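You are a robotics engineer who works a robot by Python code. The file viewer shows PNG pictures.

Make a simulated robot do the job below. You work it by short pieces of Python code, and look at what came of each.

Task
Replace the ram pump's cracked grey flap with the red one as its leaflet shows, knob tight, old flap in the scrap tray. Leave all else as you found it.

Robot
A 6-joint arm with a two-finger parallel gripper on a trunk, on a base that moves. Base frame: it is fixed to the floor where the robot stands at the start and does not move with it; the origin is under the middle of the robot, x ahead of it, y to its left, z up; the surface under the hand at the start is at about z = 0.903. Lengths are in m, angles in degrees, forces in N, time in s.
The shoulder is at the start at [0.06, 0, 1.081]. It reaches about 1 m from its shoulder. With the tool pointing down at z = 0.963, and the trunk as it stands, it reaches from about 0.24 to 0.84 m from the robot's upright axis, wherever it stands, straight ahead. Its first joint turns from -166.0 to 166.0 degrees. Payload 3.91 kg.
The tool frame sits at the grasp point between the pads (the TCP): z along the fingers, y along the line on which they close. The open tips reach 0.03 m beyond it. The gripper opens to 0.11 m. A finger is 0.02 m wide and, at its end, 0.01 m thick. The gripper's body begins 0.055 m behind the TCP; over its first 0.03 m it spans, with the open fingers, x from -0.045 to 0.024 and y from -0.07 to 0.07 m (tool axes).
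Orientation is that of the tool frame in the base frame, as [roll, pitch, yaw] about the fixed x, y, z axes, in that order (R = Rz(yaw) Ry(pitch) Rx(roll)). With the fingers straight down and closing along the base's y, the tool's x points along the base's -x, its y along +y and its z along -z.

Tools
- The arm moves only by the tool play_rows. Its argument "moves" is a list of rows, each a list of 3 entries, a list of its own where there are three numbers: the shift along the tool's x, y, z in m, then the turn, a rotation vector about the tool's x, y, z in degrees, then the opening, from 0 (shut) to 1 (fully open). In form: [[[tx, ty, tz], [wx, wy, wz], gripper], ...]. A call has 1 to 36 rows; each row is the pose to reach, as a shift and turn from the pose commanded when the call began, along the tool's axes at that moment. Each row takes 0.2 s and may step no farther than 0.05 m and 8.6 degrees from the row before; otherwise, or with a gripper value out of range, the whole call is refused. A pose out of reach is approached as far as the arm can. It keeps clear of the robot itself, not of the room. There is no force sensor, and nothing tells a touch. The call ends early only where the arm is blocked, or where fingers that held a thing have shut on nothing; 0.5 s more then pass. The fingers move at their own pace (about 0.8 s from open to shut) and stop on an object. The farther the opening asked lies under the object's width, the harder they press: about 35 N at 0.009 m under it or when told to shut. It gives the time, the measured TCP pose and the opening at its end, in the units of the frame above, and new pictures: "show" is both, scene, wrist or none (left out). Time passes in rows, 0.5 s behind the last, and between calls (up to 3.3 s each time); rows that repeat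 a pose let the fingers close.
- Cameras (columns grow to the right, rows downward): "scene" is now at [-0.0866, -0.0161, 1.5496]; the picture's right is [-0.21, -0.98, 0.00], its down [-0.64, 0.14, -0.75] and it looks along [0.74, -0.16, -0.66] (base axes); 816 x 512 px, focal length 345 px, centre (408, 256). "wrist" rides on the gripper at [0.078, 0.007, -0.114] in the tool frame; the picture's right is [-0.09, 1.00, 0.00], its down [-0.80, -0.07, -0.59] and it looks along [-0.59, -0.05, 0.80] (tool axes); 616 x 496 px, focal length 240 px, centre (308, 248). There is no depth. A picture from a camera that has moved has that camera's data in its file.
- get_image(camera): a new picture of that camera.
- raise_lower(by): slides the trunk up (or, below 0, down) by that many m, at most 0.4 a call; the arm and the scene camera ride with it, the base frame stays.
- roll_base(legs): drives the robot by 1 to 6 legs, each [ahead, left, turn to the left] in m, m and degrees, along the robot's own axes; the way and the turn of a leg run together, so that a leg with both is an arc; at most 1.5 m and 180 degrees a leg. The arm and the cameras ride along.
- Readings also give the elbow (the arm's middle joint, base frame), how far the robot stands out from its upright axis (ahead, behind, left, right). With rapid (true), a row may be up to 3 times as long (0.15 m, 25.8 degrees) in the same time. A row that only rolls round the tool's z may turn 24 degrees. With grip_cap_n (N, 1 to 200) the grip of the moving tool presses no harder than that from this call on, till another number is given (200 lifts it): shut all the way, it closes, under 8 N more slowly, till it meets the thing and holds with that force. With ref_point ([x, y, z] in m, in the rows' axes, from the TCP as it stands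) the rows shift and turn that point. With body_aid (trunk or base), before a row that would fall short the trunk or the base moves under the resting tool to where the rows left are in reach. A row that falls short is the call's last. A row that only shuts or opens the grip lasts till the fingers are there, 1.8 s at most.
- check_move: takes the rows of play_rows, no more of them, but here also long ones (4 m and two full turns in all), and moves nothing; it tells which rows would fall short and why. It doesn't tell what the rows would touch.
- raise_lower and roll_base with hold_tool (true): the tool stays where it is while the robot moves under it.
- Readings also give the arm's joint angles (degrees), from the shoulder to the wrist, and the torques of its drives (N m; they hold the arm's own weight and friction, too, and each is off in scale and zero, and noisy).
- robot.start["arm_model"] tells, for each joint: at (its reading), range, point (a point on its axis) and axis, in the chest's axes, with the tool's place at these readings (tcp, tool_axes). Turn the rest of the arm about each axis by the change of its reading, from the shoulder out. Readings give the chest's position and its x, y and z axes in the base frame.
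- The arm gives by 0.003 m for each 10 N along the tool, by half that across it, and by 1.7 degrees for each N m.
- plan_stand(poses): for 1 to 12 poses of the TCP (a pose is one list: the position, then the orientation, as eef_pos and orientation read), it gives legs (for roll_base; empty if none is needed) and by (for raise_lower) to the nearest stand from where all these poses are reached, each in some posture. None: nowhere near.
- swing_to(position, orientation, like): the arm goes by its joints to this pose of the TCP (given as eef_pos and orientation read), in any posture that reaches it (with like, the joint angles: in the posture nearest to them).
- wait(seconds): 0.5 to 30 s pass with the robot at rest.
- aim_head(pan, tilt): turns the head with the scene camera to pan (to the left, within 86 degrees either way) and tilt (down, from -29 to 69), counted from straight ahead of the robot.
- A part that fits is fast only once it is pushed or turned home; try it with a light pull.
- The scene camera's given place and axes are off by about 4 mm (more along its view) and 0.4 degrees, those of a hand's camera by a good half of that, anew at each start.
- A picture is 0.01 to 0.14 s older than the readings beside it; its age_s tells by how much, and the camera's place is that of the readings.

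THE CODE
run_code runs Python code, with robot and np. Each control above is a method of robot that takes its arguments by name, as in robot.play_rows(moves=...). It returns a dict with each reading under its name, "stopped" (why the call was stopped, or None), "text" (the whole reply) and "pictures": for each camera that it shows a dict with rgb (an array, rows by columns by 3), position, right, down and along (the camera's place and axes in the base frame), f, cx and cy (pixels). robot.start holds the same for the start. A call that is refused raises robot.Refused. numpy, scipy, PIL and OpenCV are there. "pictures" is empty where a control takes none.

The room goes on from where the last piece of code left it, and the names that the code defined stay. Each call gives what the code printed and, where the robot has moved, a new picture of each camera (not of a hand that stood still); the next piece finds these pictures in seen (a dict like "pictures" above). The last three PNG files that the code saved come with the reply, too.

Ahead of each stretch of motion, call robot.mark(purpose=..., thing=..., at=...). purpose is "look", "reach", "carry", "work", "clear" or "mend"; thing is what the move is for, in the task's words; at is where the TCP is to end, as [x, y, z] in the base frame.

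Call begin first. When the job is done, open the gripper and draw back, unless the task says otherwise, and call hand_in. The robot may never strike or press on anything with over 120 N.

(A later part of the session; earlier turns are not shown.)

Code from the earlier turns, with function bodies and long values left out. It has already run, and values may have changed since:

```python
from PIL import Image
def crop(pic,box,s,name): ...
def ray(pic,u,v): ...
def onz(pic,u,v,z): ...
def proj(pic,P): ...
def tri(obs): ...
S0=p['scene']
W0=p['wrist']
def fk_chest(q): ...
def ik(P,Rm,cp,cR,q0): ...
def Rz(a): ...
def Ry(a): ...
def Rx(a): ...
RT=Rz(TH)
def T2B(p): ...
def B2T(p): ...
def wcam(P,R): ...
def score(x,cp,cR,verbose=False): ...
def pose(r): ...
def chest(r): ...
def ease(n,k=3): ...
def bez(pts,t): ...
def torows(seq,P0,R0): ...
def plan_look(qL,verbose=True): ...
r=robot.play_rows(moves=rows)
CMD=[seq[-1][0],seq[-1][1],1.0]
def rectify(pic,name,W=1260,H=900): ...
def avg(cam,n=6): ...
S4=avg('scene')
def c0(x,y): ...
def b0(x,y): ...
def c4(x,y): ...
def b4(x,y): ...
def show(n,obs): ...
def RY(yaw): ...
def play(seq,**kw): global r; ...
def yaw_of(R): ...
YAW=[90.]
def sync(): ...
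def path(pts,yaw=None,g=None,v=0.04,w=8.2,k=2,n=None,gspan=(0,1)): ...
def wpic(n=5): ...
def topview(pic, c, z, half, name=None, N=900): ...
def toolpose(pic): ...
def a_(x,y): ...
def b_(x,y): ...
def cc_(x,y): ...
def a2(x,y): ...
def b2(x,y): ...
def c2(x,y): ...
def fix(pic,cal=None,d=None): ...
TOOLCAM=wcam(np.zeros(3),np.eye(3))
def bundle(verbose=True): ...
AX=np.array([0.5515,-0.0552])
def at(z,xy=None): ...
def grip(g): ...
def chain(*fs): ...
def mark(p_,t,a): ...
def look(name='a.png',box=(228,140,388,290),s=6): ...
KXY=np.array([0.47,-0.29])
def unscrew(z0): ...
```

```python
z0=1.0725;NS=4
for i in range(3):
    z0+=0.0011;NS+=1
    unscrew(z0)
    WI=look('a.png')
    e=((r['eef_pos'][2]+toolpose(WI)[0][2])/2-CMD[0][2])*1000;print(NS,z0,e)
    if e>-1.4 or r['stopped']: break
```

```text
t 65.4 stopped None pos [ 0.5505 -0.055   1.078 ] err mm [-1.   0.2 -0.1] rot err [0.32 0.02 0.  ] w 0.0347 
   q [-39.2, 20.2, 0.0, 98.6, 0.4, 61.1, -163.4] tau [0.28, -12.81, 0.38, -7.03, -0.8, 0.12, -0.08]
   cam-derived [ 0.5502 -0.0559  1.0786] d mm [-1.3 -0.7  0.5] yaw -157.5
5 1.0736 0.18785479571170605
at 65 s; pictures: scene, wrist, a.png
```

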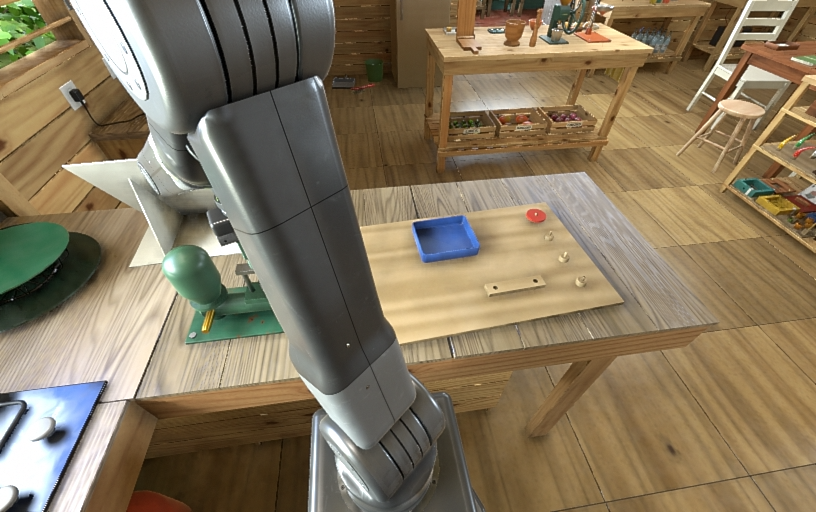

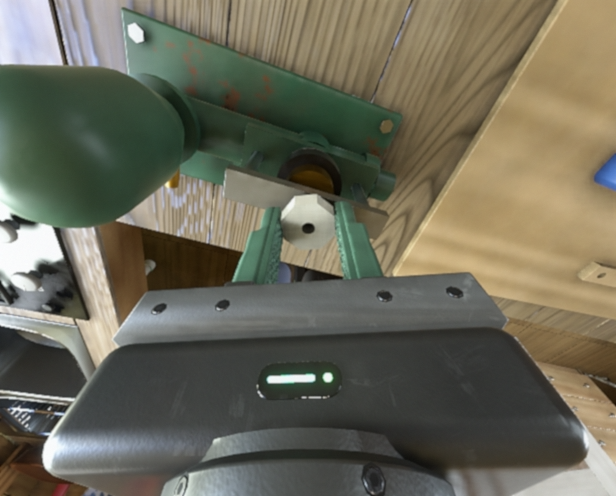

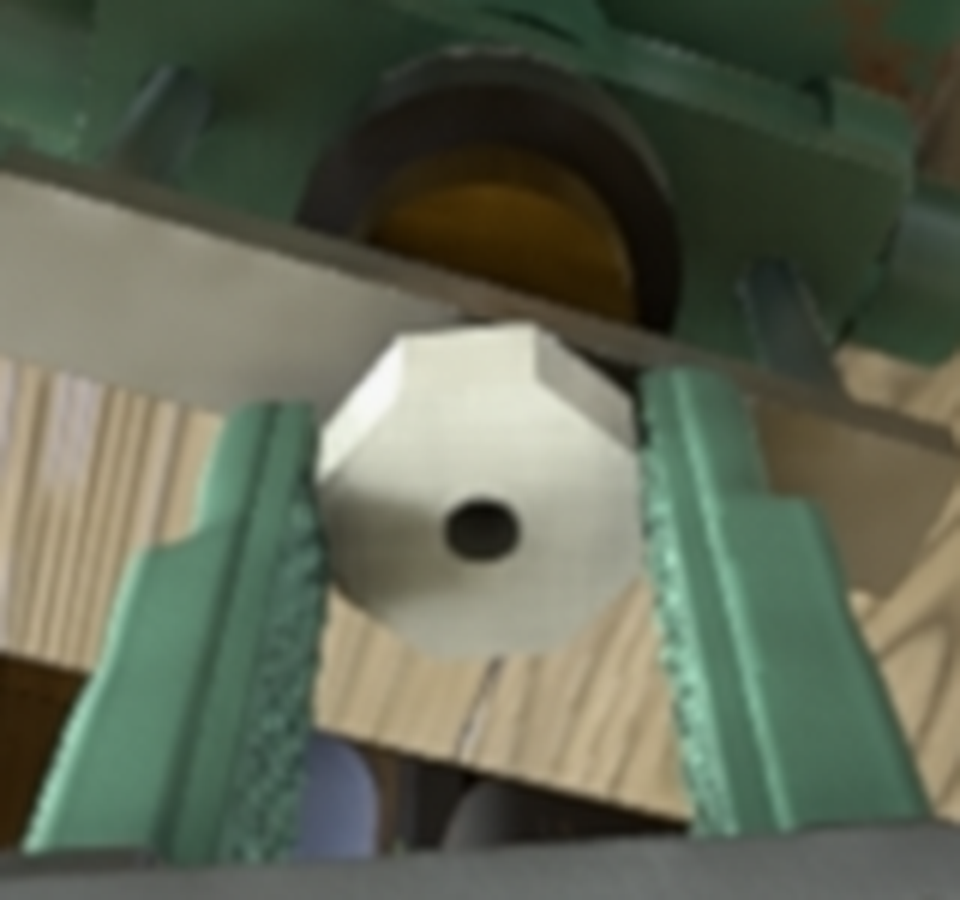

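```python
KXY=np.array([0.53,-0.425])
mark('carry','knob',at(0.937,KXY))
play(path([at(1.112)],v=0.012))
WK=look('a.png',(208,110,408,290))
```

```text
t 66.5 stopped None pos [ 0.5508 -0.055   1.1126] err mm [-0.7  0.2  0.6] rot err [ 0.32  0.02 -0.1 ] w 0.0347 
   q [-39.3, 17.6, 0.0, 95.5, 0.3, 66.7, -163.1] tau [0.31, -12.21, 0.66, -6.88, -1.02, 0.06, -0.09]
   cam-derived [ 0.5498 -0.0562  1.1123] d mm [-1.7 -1.   0.3] yaw -157.65
at 67 s; pictures: scene, wrist, a.png
```

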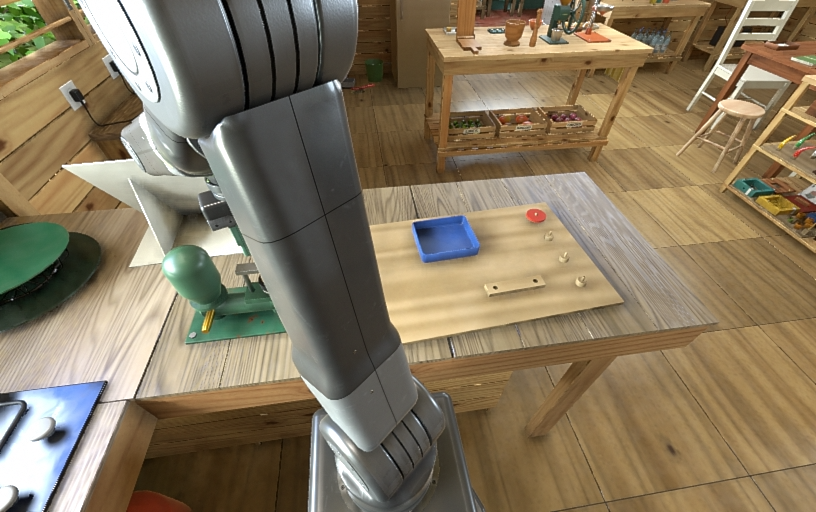

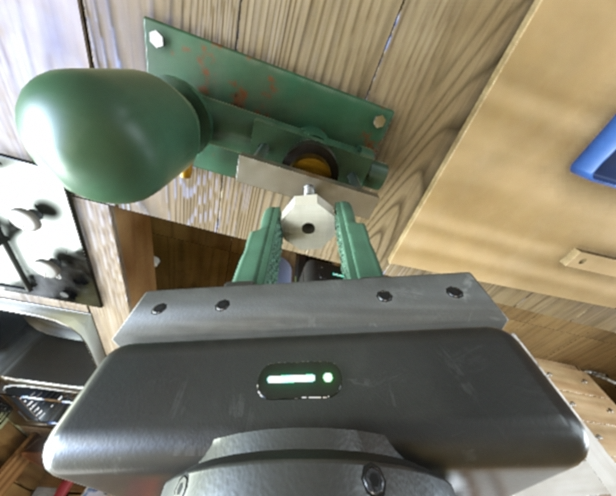

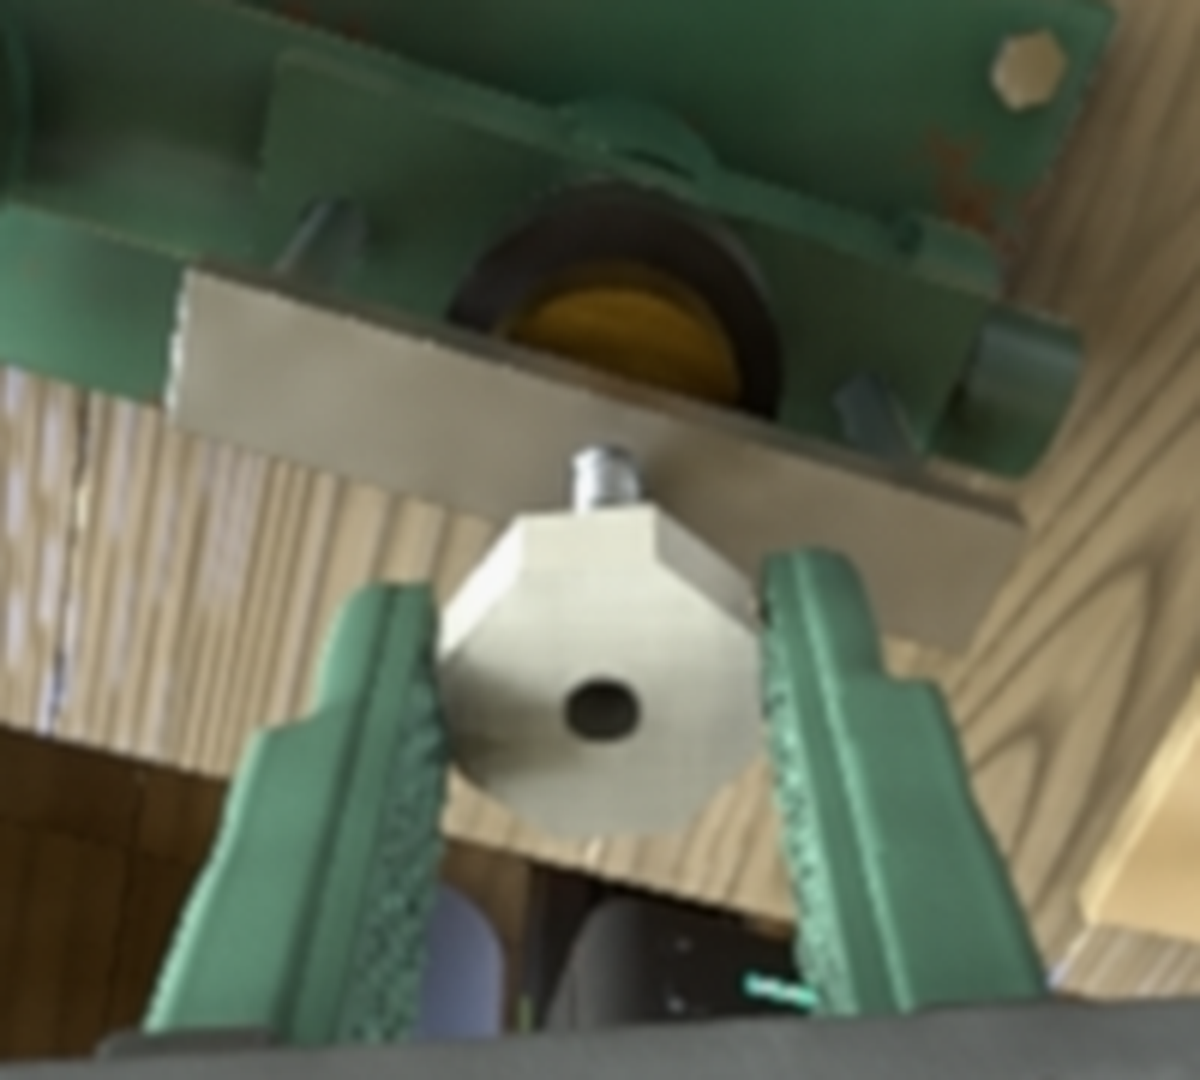

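```python
def spline(pts,yaw=None,g=None,gspan=(0,1),yspan=(0,1),vmax=0.042,v0=0.008,v1=0.004,acc=0.012,w=8.2,rad=0.04):
    """polyline with rounded corners, speed-profiled (m per row)"""
    P=[B2T(CMD[0])]+[np.array(x,float) for x in pts];C=[P[0]]
    for i in range(1,len(P)-1):
        a,b,c=P[i-1],P[i],P[i+1];la,lc=np.linalg.norm(a-b),np.linalg.norm(c-b)
        rr=rad[i-1] if isinstance(rad,(list,tuple)) else rad
        ra,rc=rr if isinstance(rr,tuple) else (rr,rr)
        A=b+(a-b)/la*min(ra,la*(1 if i==1 else .5));B=b+(c-b)/lc*min(rc,lc*(1 if i==len(P)-2 else .5))
        C+=list(np.linspace(C[-1],A,60)[1:])+[bez([A,b,B],t) for t in np.linspace(0,1,40)[1:]]
    C+=list(np.linspace(C[-1],P[-1],120)[1:]);C=np.array(C)
    ds=np.linalg.norm(np.diff(C,axis=0),axis=1)+1e-12;L=np.r_[0,np.cumsum(ds)]
    y0=YAW[0];y1=y0 if yaw is None else yaw;g0=CMD[2];g1=g0 if g is None else g
    Y=y0+(y1-y0)*np.clip((L/L[-1]-yspan[0])/(yspan[1]-yspan[0]),0,1)
    V=np.minimum(vmax,w*ds/(np.abs(np.diff(Y))+1e-12));V[ds<1e-9]=vmax
    V[0]=min(V[0],v0);V[-1]=min(V[-1],v1)
    for i in range(1,len(V)): V[i]=min(V[i],np.sqrt(V[i-1]**2+2*acc*ds[i]))
    for i in range(len(V)-2,-1,-1): V[i]=min(V[i],np.sqrt(V[i+1]**2+acc*ds[i]))
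    T=np.r_[0,np.cumsum(ds/V)];n=int(np.ceil(T[-1]));out=[]
    for t in np.linspace(0,T[-1],n+1)[1:]:
        s=np.interp(t,T,L)/L[-1]
        out.append((T2B([np.interp(t,T,C[:,k]) for k in range(3)]),RY(np.interp(t,T,Y)),g0+(g1-g0)*float(np.clip((s-gspan[0])/(gspan[1]-gspan[0]),0,1))))
    YAW[0]=y1
    return out
sq=spline([at(1.112,KXY),at(0.9365,KXY)],yaw=90,yspan=(0,0.93),rad=[(0.2,0.14)],v1=0.002);print(len(sq))
play(sq)
WK1=look('a.png')
```

```text
19
t 70.7 stopped None pos [ 0.5287 -0.4269  0.941 ] err mm [-1.3 -1.9  4.5] rot err [-0.1 -0.2  0.1] w 0.0347 
   q [17.7, 33.0, 0.0, 111.8, 0.0, 35.1, -107.8] tau [-0.96, -11.45, 0.72, -1.07, -0.17, -0.03, -0.02]
   cam-derived [ 0.5294 -0.4267  0.9411] d mm [-0.6 -1.7  4.6] yaw 90.2
at 71 s; pictures: scene, wrist, a.png
```

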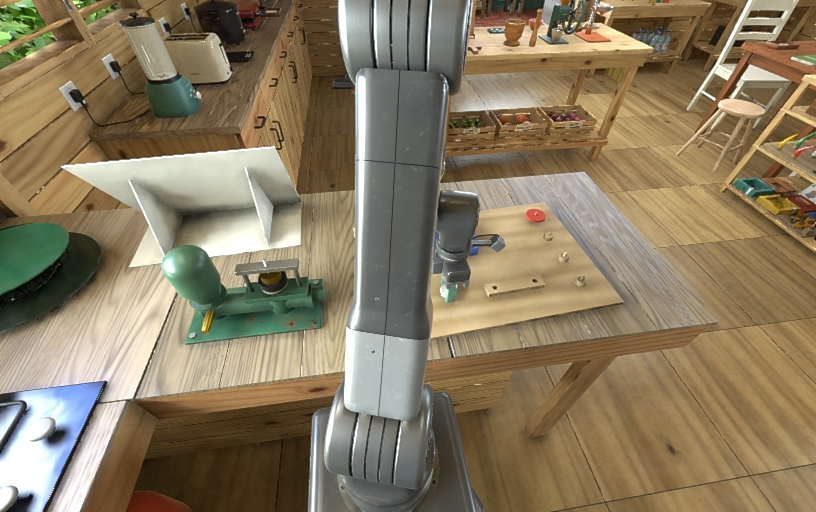

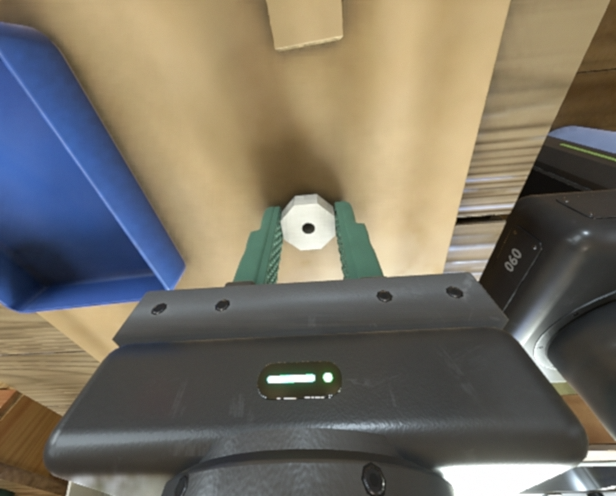

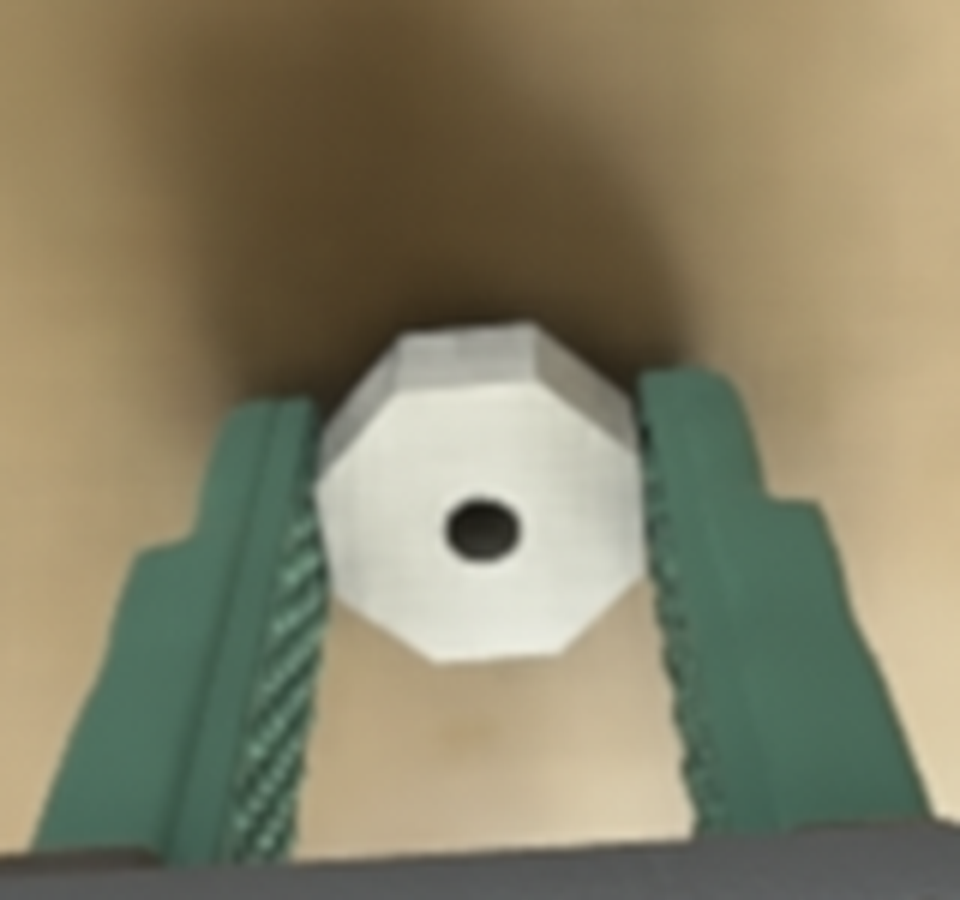

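```python
S5=avg('scene',10)
from PIL import ImageDraw
def overlay(pic,box,s,name,circles=(),lines=(),pts=()):
    pc=fix(pic)
    im=Image.fromarray(pic['rgb']).crop(box);im=im.resize((int(im.width*s),int(im.height*s)),Image.LANCZOS);d=ImageDraw.Draw(im)
    tf=lambda P:[tuple(x) for x in (proj(pc,np.array(P)@RT.T)-box[:2])*s]
    for c,rad,col in circles:
        a=np.linspace(0,2*np.pi,48)
        for x,y in tf(np.array(c)+rad*np.stack([np.cos(a),np.sin(a),0*a],-1)): d.ellipse([x-1.2,y-1.2,x+1.2,y+1.2],fill=col)
    for L,col in lines: d.line(tf(L),fill=col,width=1)
    for P,col in pts:
        x,y=tf([P])[0];d.line([x-5,y,x+5,y],fill=col);d.line([x,y-5,x,y+5],fill=col)
    im.save(name)
def rect(c,du,dv,z): return [[c[0]+a*du,c[1]+b*dv,z] for a,b in[(-1,-1),(1,-1),(1,1),(-1,1),(-1,-1)]]
CIR=[(at(1.013),.019,'yellow'),(at(0.997),.019,'yellow'),(at(0.997),.027,'cyan'),(at(0.981),.027,'cyan'),(at(0.976),.027,'red')]
LIN=[(rect(AX,.011,.06,1.0355),'magenta'),(rect(AX,.011,.06,1.0275),'magenta'),(rect(AX,.024,.064,.962),'white')]
overlay(S5,(225,248,325,318),13,'a.png',CIR,LIN,[(at(1.048),'red')])
overlay(S0,(390,225,460,285),16,'b.png',CIR,LIN,[(at(1.0546),'red')])
overlay(W0,(0,260,90,340),12,'c.png',CIR,LIN,[(at(1.0546),'red')])
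tc=fix(TOOLCAM)
def inhand(u,v,z): return onz(tc,u,v,z)
for z in (0.012,0.014,0.016):
    V=np.array([inhand(228+x/6,140+y/6,z) for x,y in [(397,392),(537,380),(640,457),(645,572),(562,652),(437,662),(333,598),(315,487)]])
    print(z,V.mean(0),np.linalg.norm(V-V.mean(0),axis=1).mean()*2*np.cos(np.pi/8),inhand(228+482/6,140+530/6,z))
for z in (0.03,0.032,0.034,0.036): print(z,inhand(228+403/6,140+335/6,z),inhand(228+532/6,140+323/6,z))
```

```text
0.012 [0.0022 0.0002 0.012 ] 0.03264867719235883 [0.0023 0.0001 0.012 ]
0.014 [0.001  0.0001 0.014 ] 0.033169290812675355 [ 0.0011 -0.      0.014 ]
0.016 [-0.0002 -0.      0.016 ] 0.033689904432991864 [-0.0002 -0.0001  0.016 ]
0.03 [ 0.0162 -0.0072  0.03  ] [0.0164 0.0066 0.03  ]
0.032 [ 0.0153 -0.0074  0.032 ] [0.0155 0.0066 0.032 ]
0.034 [ 0.0145 -0.0076  0.034 ] [0.0147 0.0066 0.034 ]
0.036 [ 0.0136 -0.0078  0.036 ] [0.0138 0.0066 0.036 ]
at 71 s; pictures: a.png, b.png, c.png
```

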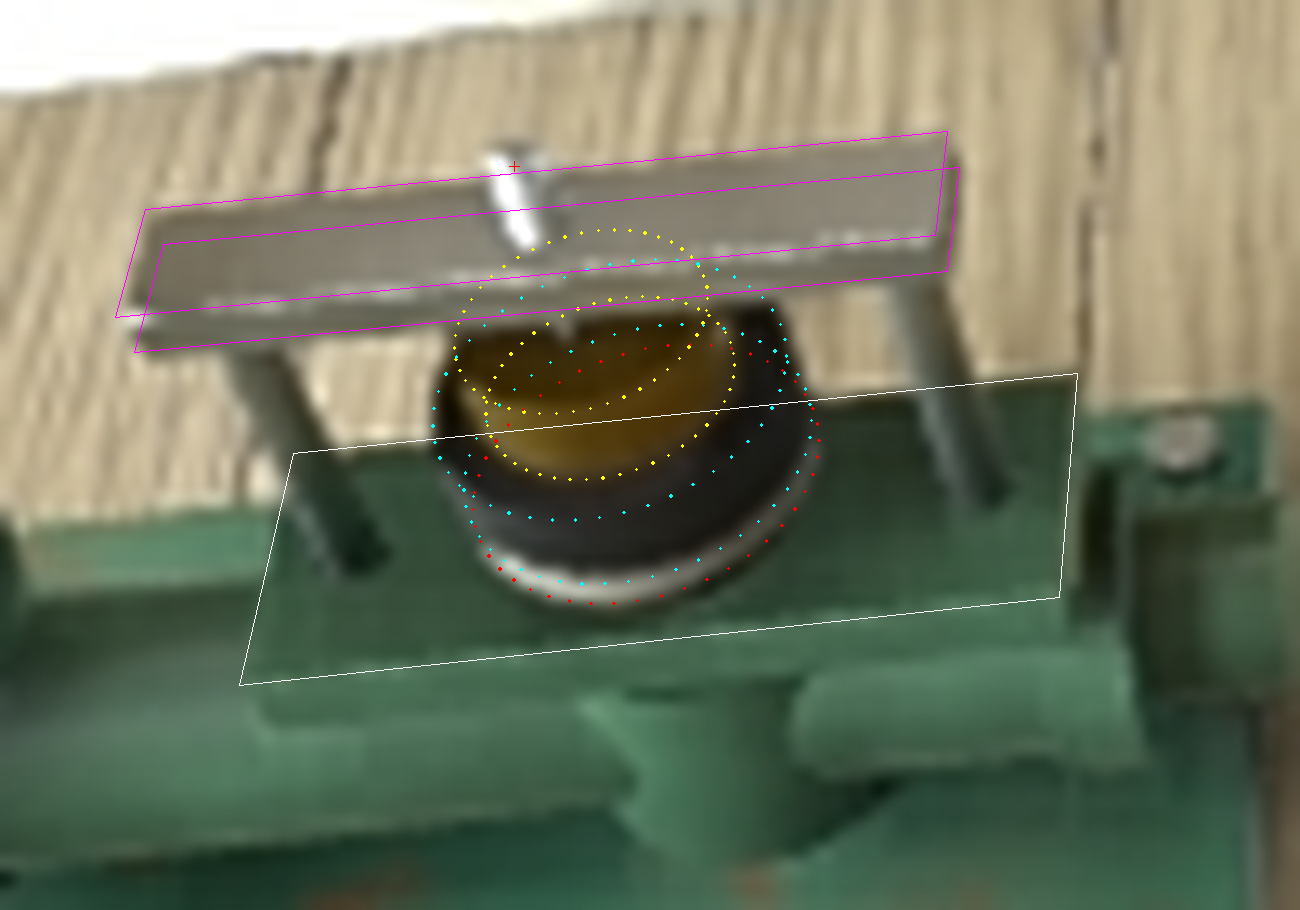

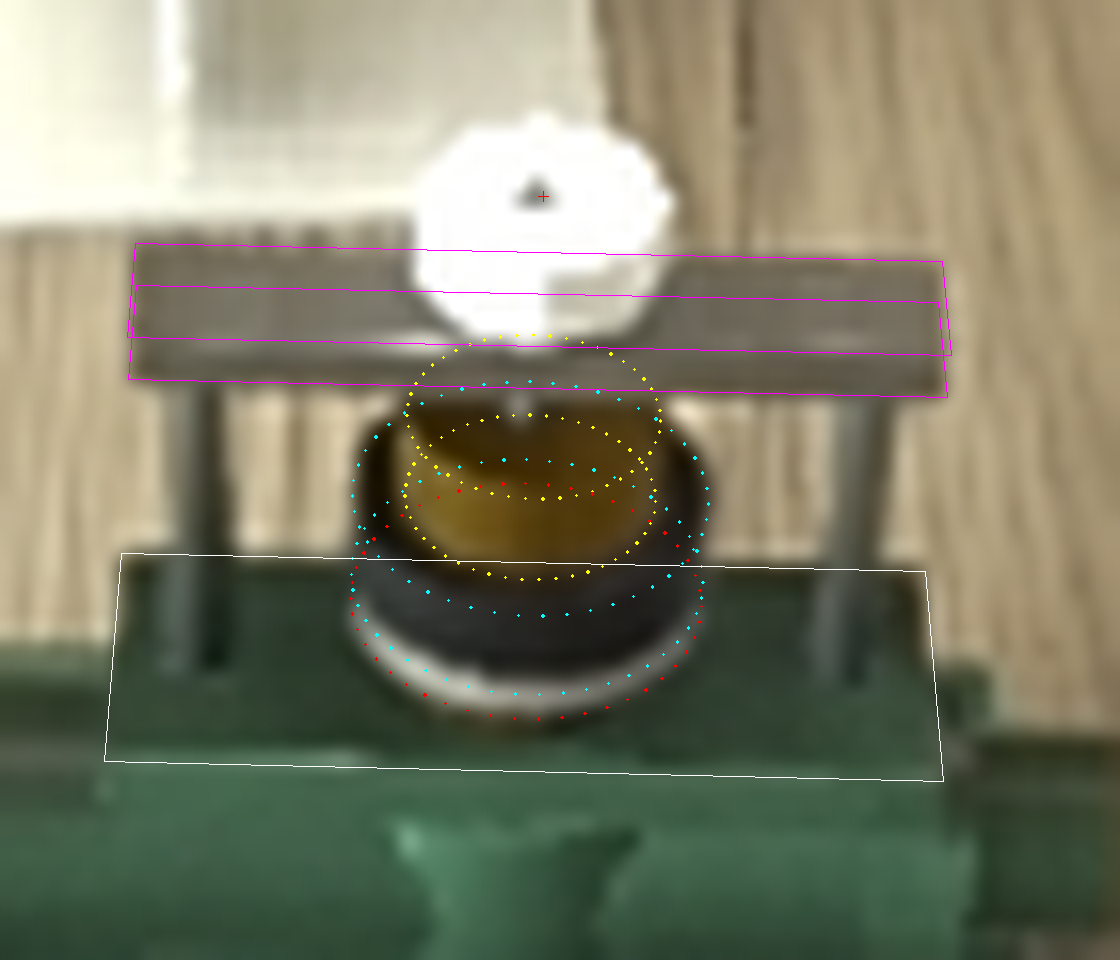

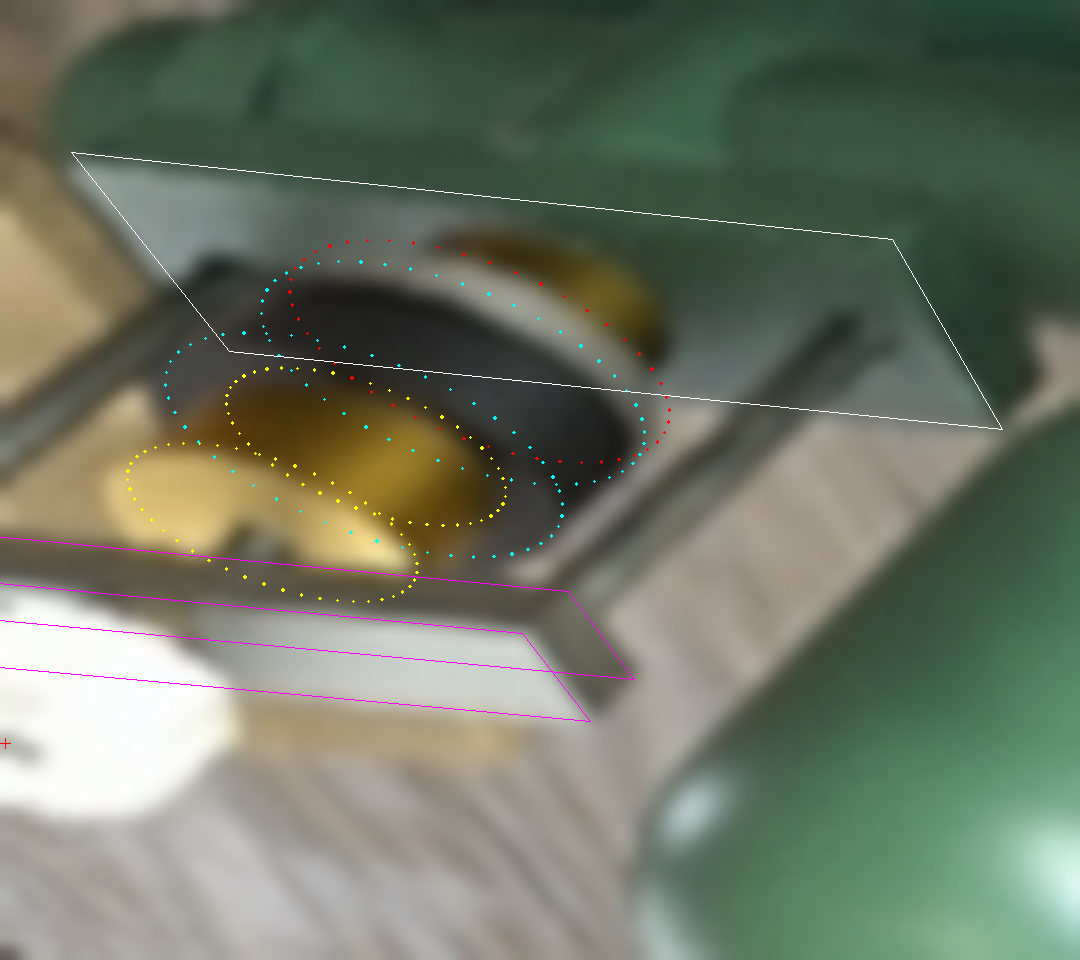

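```python
KZ=0.9412
mark('clear','knob',at(0.99,KXY))
play(chain(lambda:path([at(KZ-0.0005,KXY)],n=1),lambda:grip(0.46)))
WK2=look('a.png')
mark('reach','bridge',at(1.053))
play(spline([at(1.115,KXY),at(1.115),at(1.053)],rad=[(0.15,0.15),(0.08,0.03)],g=0.4,gspan=(0.3,0.7),v1=0.003))
WB0=look('b.png',(208,110,408,290))
```

```text
t 72.5 stopped None pos [ 0.5289 -0.4266  0.9403] err mm [-1.1 -1.6 -0.4] rot err [-0.1 -0.1  0.1] w 0.0505 
   q [17.5, 32.9, 0.0, 111.9, 0.0, 35.1, -107.6] tau [-0.07, -14.98, 0.8, -2.66, -0.68, -0.05, -0.04]
   cam-derived [ 0.5289 -0.4252  0.9403] d mm [-1.1 -0.2 -0.4] yaw 90.16
t 76.7 stopped None pos [ 0.5519 -0.0546  1.0535] err mm [0.4 0.6 0.5] rot err [0.3 0.  0.2] w 0.0436 
   q [-39.2, 22.6, 0.0, 100.4, 0.4, 57.0, -51.1] tau [0.14, -13.84, 0.67, -5.87, -0.9, 0.12, -0.08]
   cam-derived [ 0.5514 -0.0557  1.053 ] d mm [-0.1 -0.5  0. ] yaw 90.13
at 77 s; pictures: scene, wrist, a.png, b.png
```

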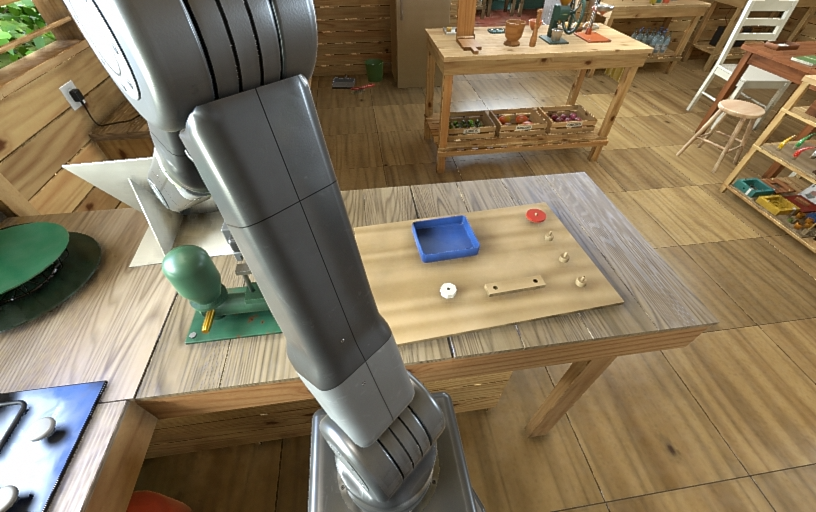

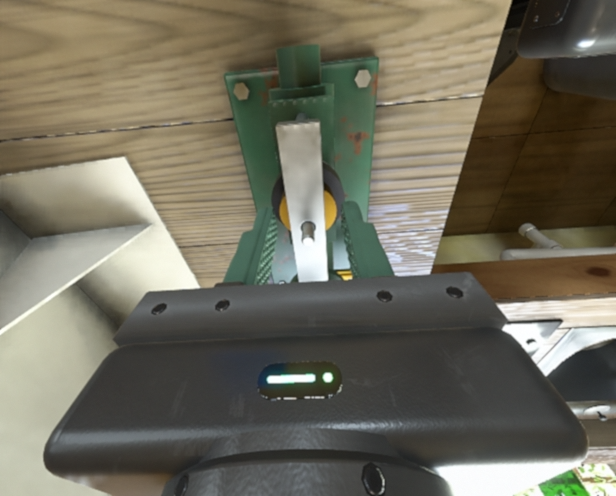

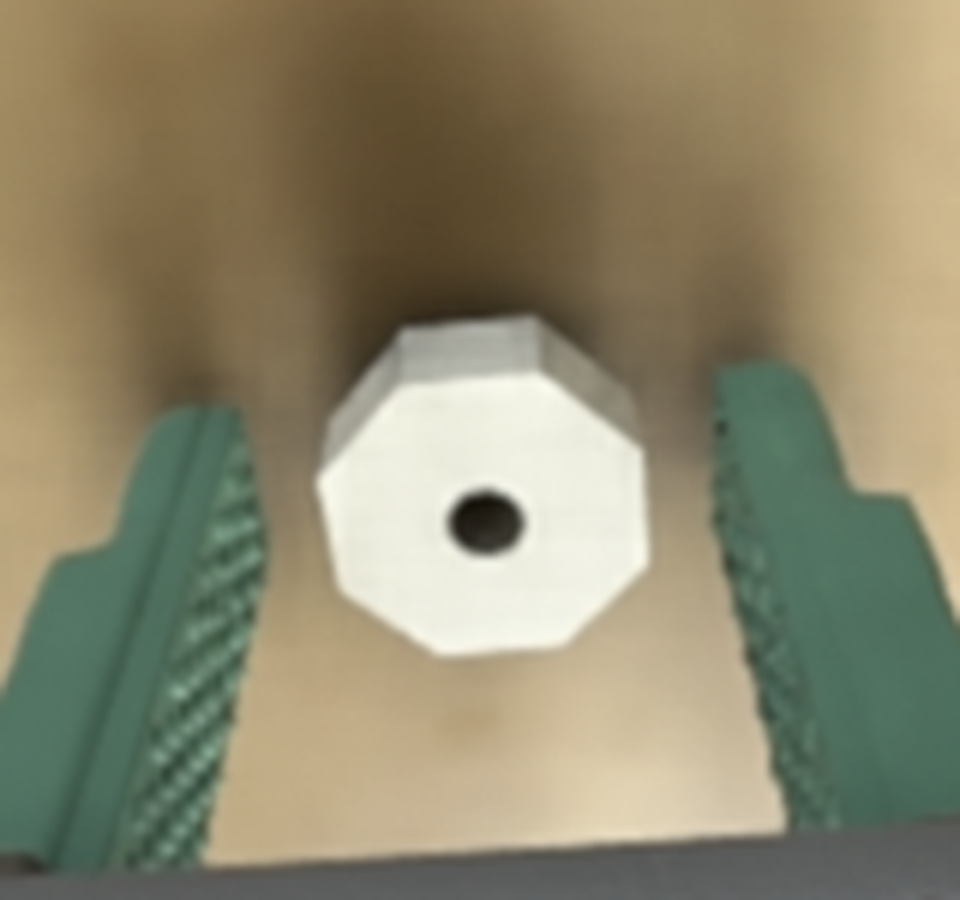

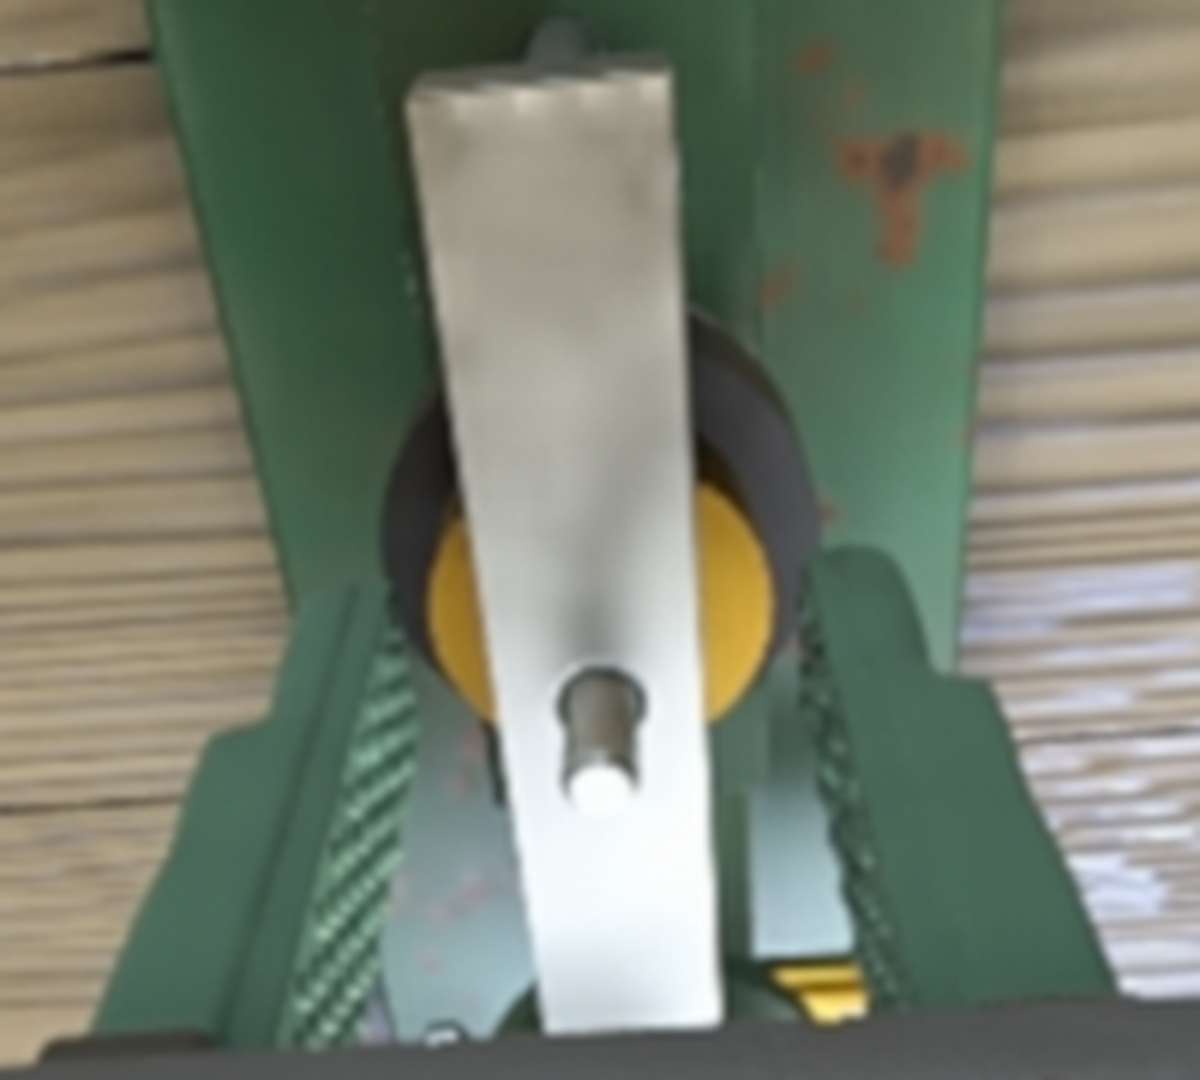

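```python
def ih(x,y,z,o=(208,110),s=6): return inhand(o[0]+x/s,o[1]+y/s,z)
print('hole',ih(602,703,.0175),'stemtop',ih(601,790,.003),'corners',ih(408,98,.0175),ih(672,78,.0175),ih(544,1030,.0175),ih(722,1020,.0175))
play(grip(0.))
WB1=look('a.png',(208,90,408,290))
HXY=np.array([0.5295,-0.5875])
mark('carry','bridge',at(1.005,HXY))
play(path([at(1.060)],n=3))
if r['eef_pos'][2]>1.057:
    play(path([at(1.092)],v=0.01))
WB2=look('b.png',(208,90,408,290))
```

```text
hole [-0.0002 -0.0001  0.0175] stemtop [-0.0014 -0.0003  0.003 ] corners [ 0.0591 -0.0111  0.0175] [0.0587 0.0106 0.0175] [-0.0477 -0.0115  0.0175] [-0.0479  0.0109  0.0175]
t 77.7 stopped None pos [ 0.5519 -0.0549  1.0536] err mm [0.4 0.3 0.6] rot err [0.2 0.3 0.2] w 0.022 
   q [-39.1, 22.6, 0.0, 100.2, 0.5, 57.2, -51.2] tau [1.05, -12.59, 0.48, -6.28, -0.98, 0.08, -0.08]
   cam-derived [ 0.5518 -0.0562  1.0534] d mm [ 0.3 -1.   0.4] yaw 90.19
t 78.5 stopped None pos [ 0.5511 -0.0551  1.0593] err mm [-0.4  0.1 -0.7] rot err [0.2 0.2 0.2] w 0.022 
   q [-39.2, 22.0, 0.0, 100.0, 0.4, 58.0, -51.1] tau [0.21, -14.66, 0.79, -7.0, -1.14, 0.17, -0.13]
t 79.8 stopped None pos [ 0.5507 -0.0552  1.0919] err mm [-0.8 -0.  -0.1] rot err [0.2 0.2 0.2] w 0.022 
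   q [-39.3, 19.2, 0.0, 97.4, 0.3, 63.4, -50.9] tau [-0.29, -13.52, 0.58, -7.41, -1.07, 0.03, -0.06]
   cam-derived [ 0.5504 -0.0547  1.0906] d mm [-1.1  0.5 -1.4] yaw 90.13
at 80 s; pictures: scene, wrist, a.png, b.png
```

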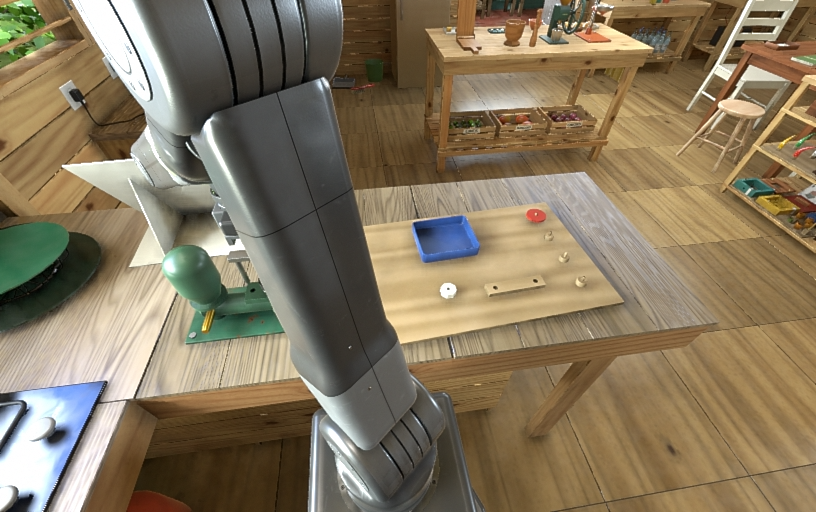

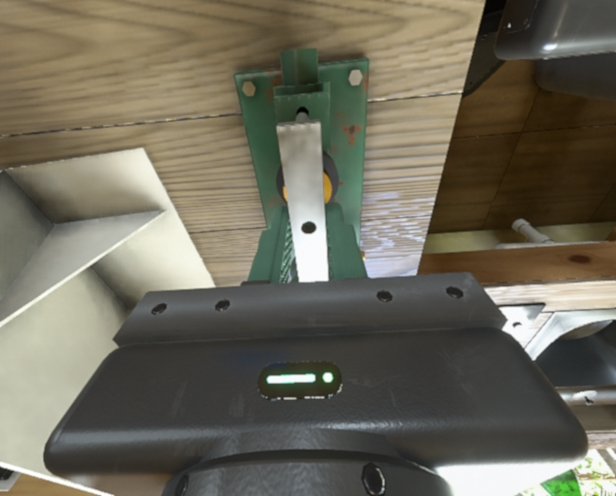

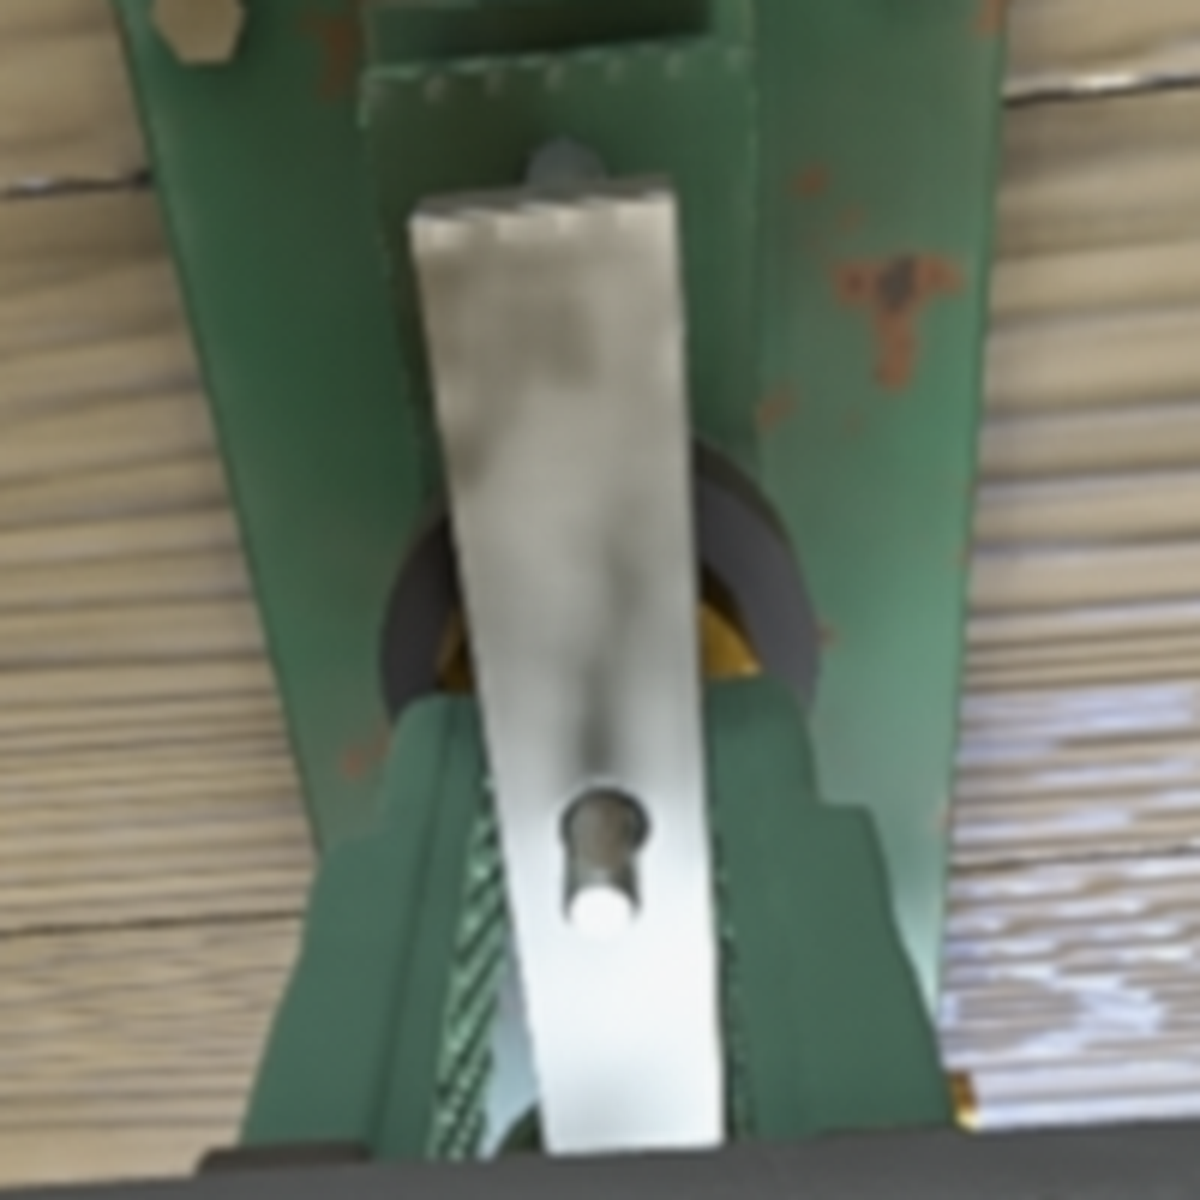

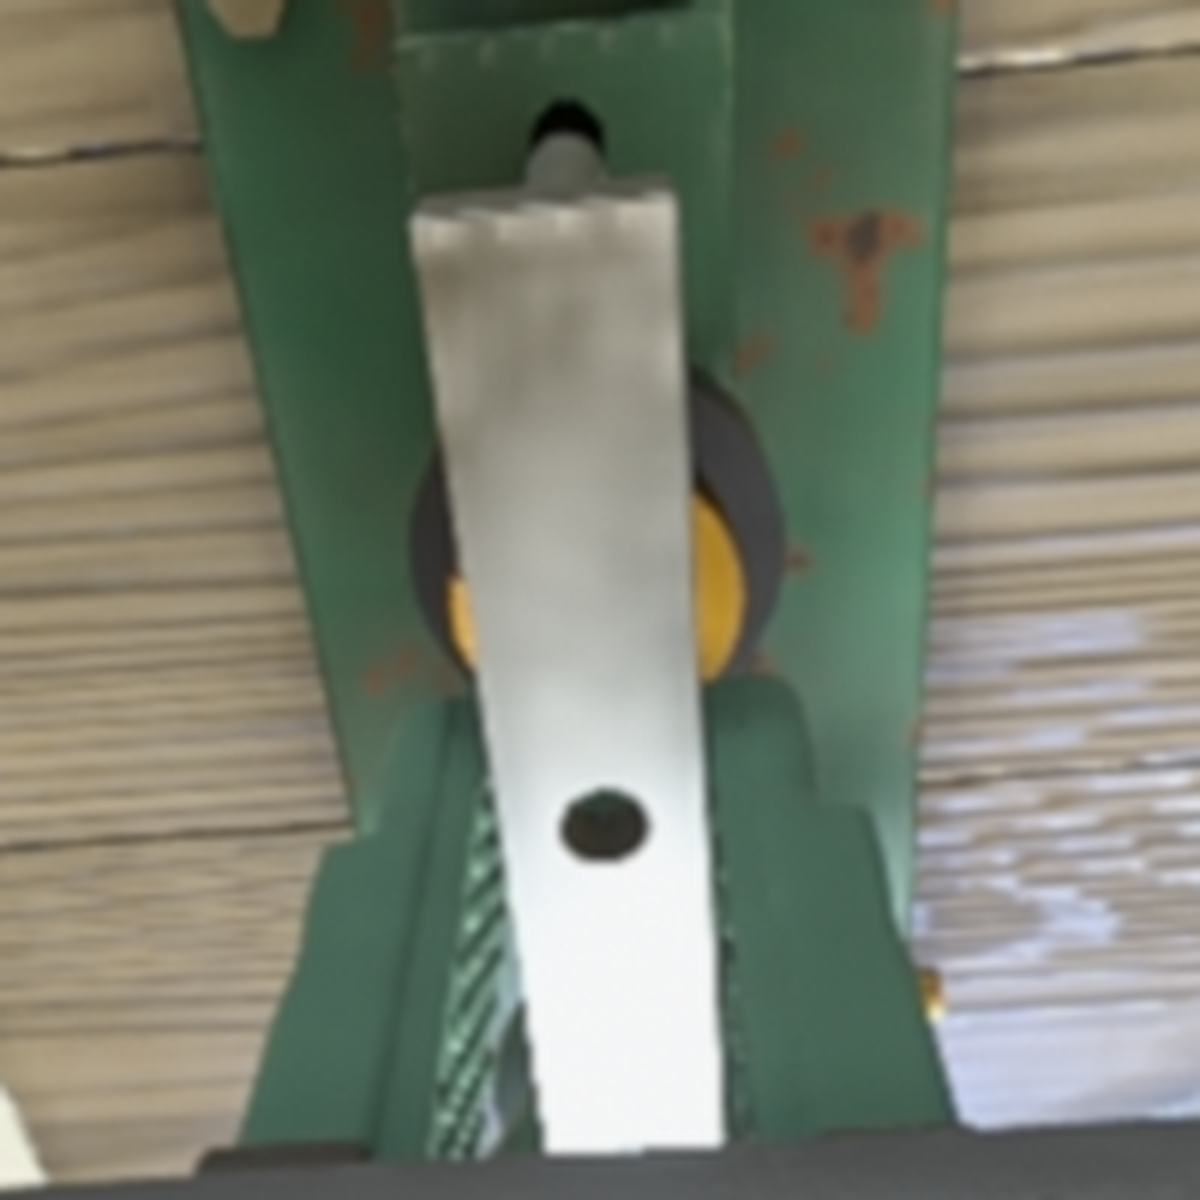

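```python
S6=avg('scene',10)
LL=AX+[0,0.05]
overlay(S6,(215,240,285,310),13,'a.png',[(at(.962,LL),.0055,'yellow'),(at(.985,LL),.0045,'red'),(at(.995,LL),.0045,'cyan')],[(rect(AX,.011,.06,1.0355+.0385),'magenta'),(rect(AX,.024,.064,.962),'white')])
def blob(pic,u,v,rad,dark=True,it=3):
    g=pic['rgb'].astype(float).mean(-1);Y,X=np.mgrid[:g.shape[0],:g.shape[1]]+0.5
    for _ in range(it):
        d=np.hypot(X-u,Y-v);bg=np.median(g[(d>rad)&(d<rad+1.2)]);m=d<=rad
        w=(bg-g[m]) if dark else (g[m]-bg);w=np.clip(w-0.2*w.max(),0,0.5*w.max())
        u,v=(X[m]*w).sum()/w.sum(),(Y[m]*w).sum()/w.sum()
    return (pic,u,v)
for S in (S4,S5,S6):
    a=blob(S,495.3,287.8,3.5);b=blob(S,535.5,281,3.5)
    A=B2T(onz(fix(S),*a[1:],0.917));B=B2T(onz(fix(S),*b[1:],0.917));print(A,B,np.linalg.norm(A-B),np.degrees(np.arctan2(B[0]-A[0],A[1]-B[1])))
crop(WK,(546,235,616,290),14,'b.png');crop(WK1,(250,0,360,70),10,'c.png')
```

```text
[ 0.5233 -0.5367  0.917 ] [ 0.5299 -0.6363  0.917 ] 0.09987356949682738 3.804224377061219
[ 0.523  -0.5369  0.917 ] [ 0.53   -0.6363  0.917 ] 0.09966225416814176 4.020465750700799
[ 0.5233 -0.5367  0.917 ] [ 0.5301 -0.6365  0.917 ] 0.10006713850999767 3.941967722908312
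at 80 s; pictures: a.png, b.png, c.png
```

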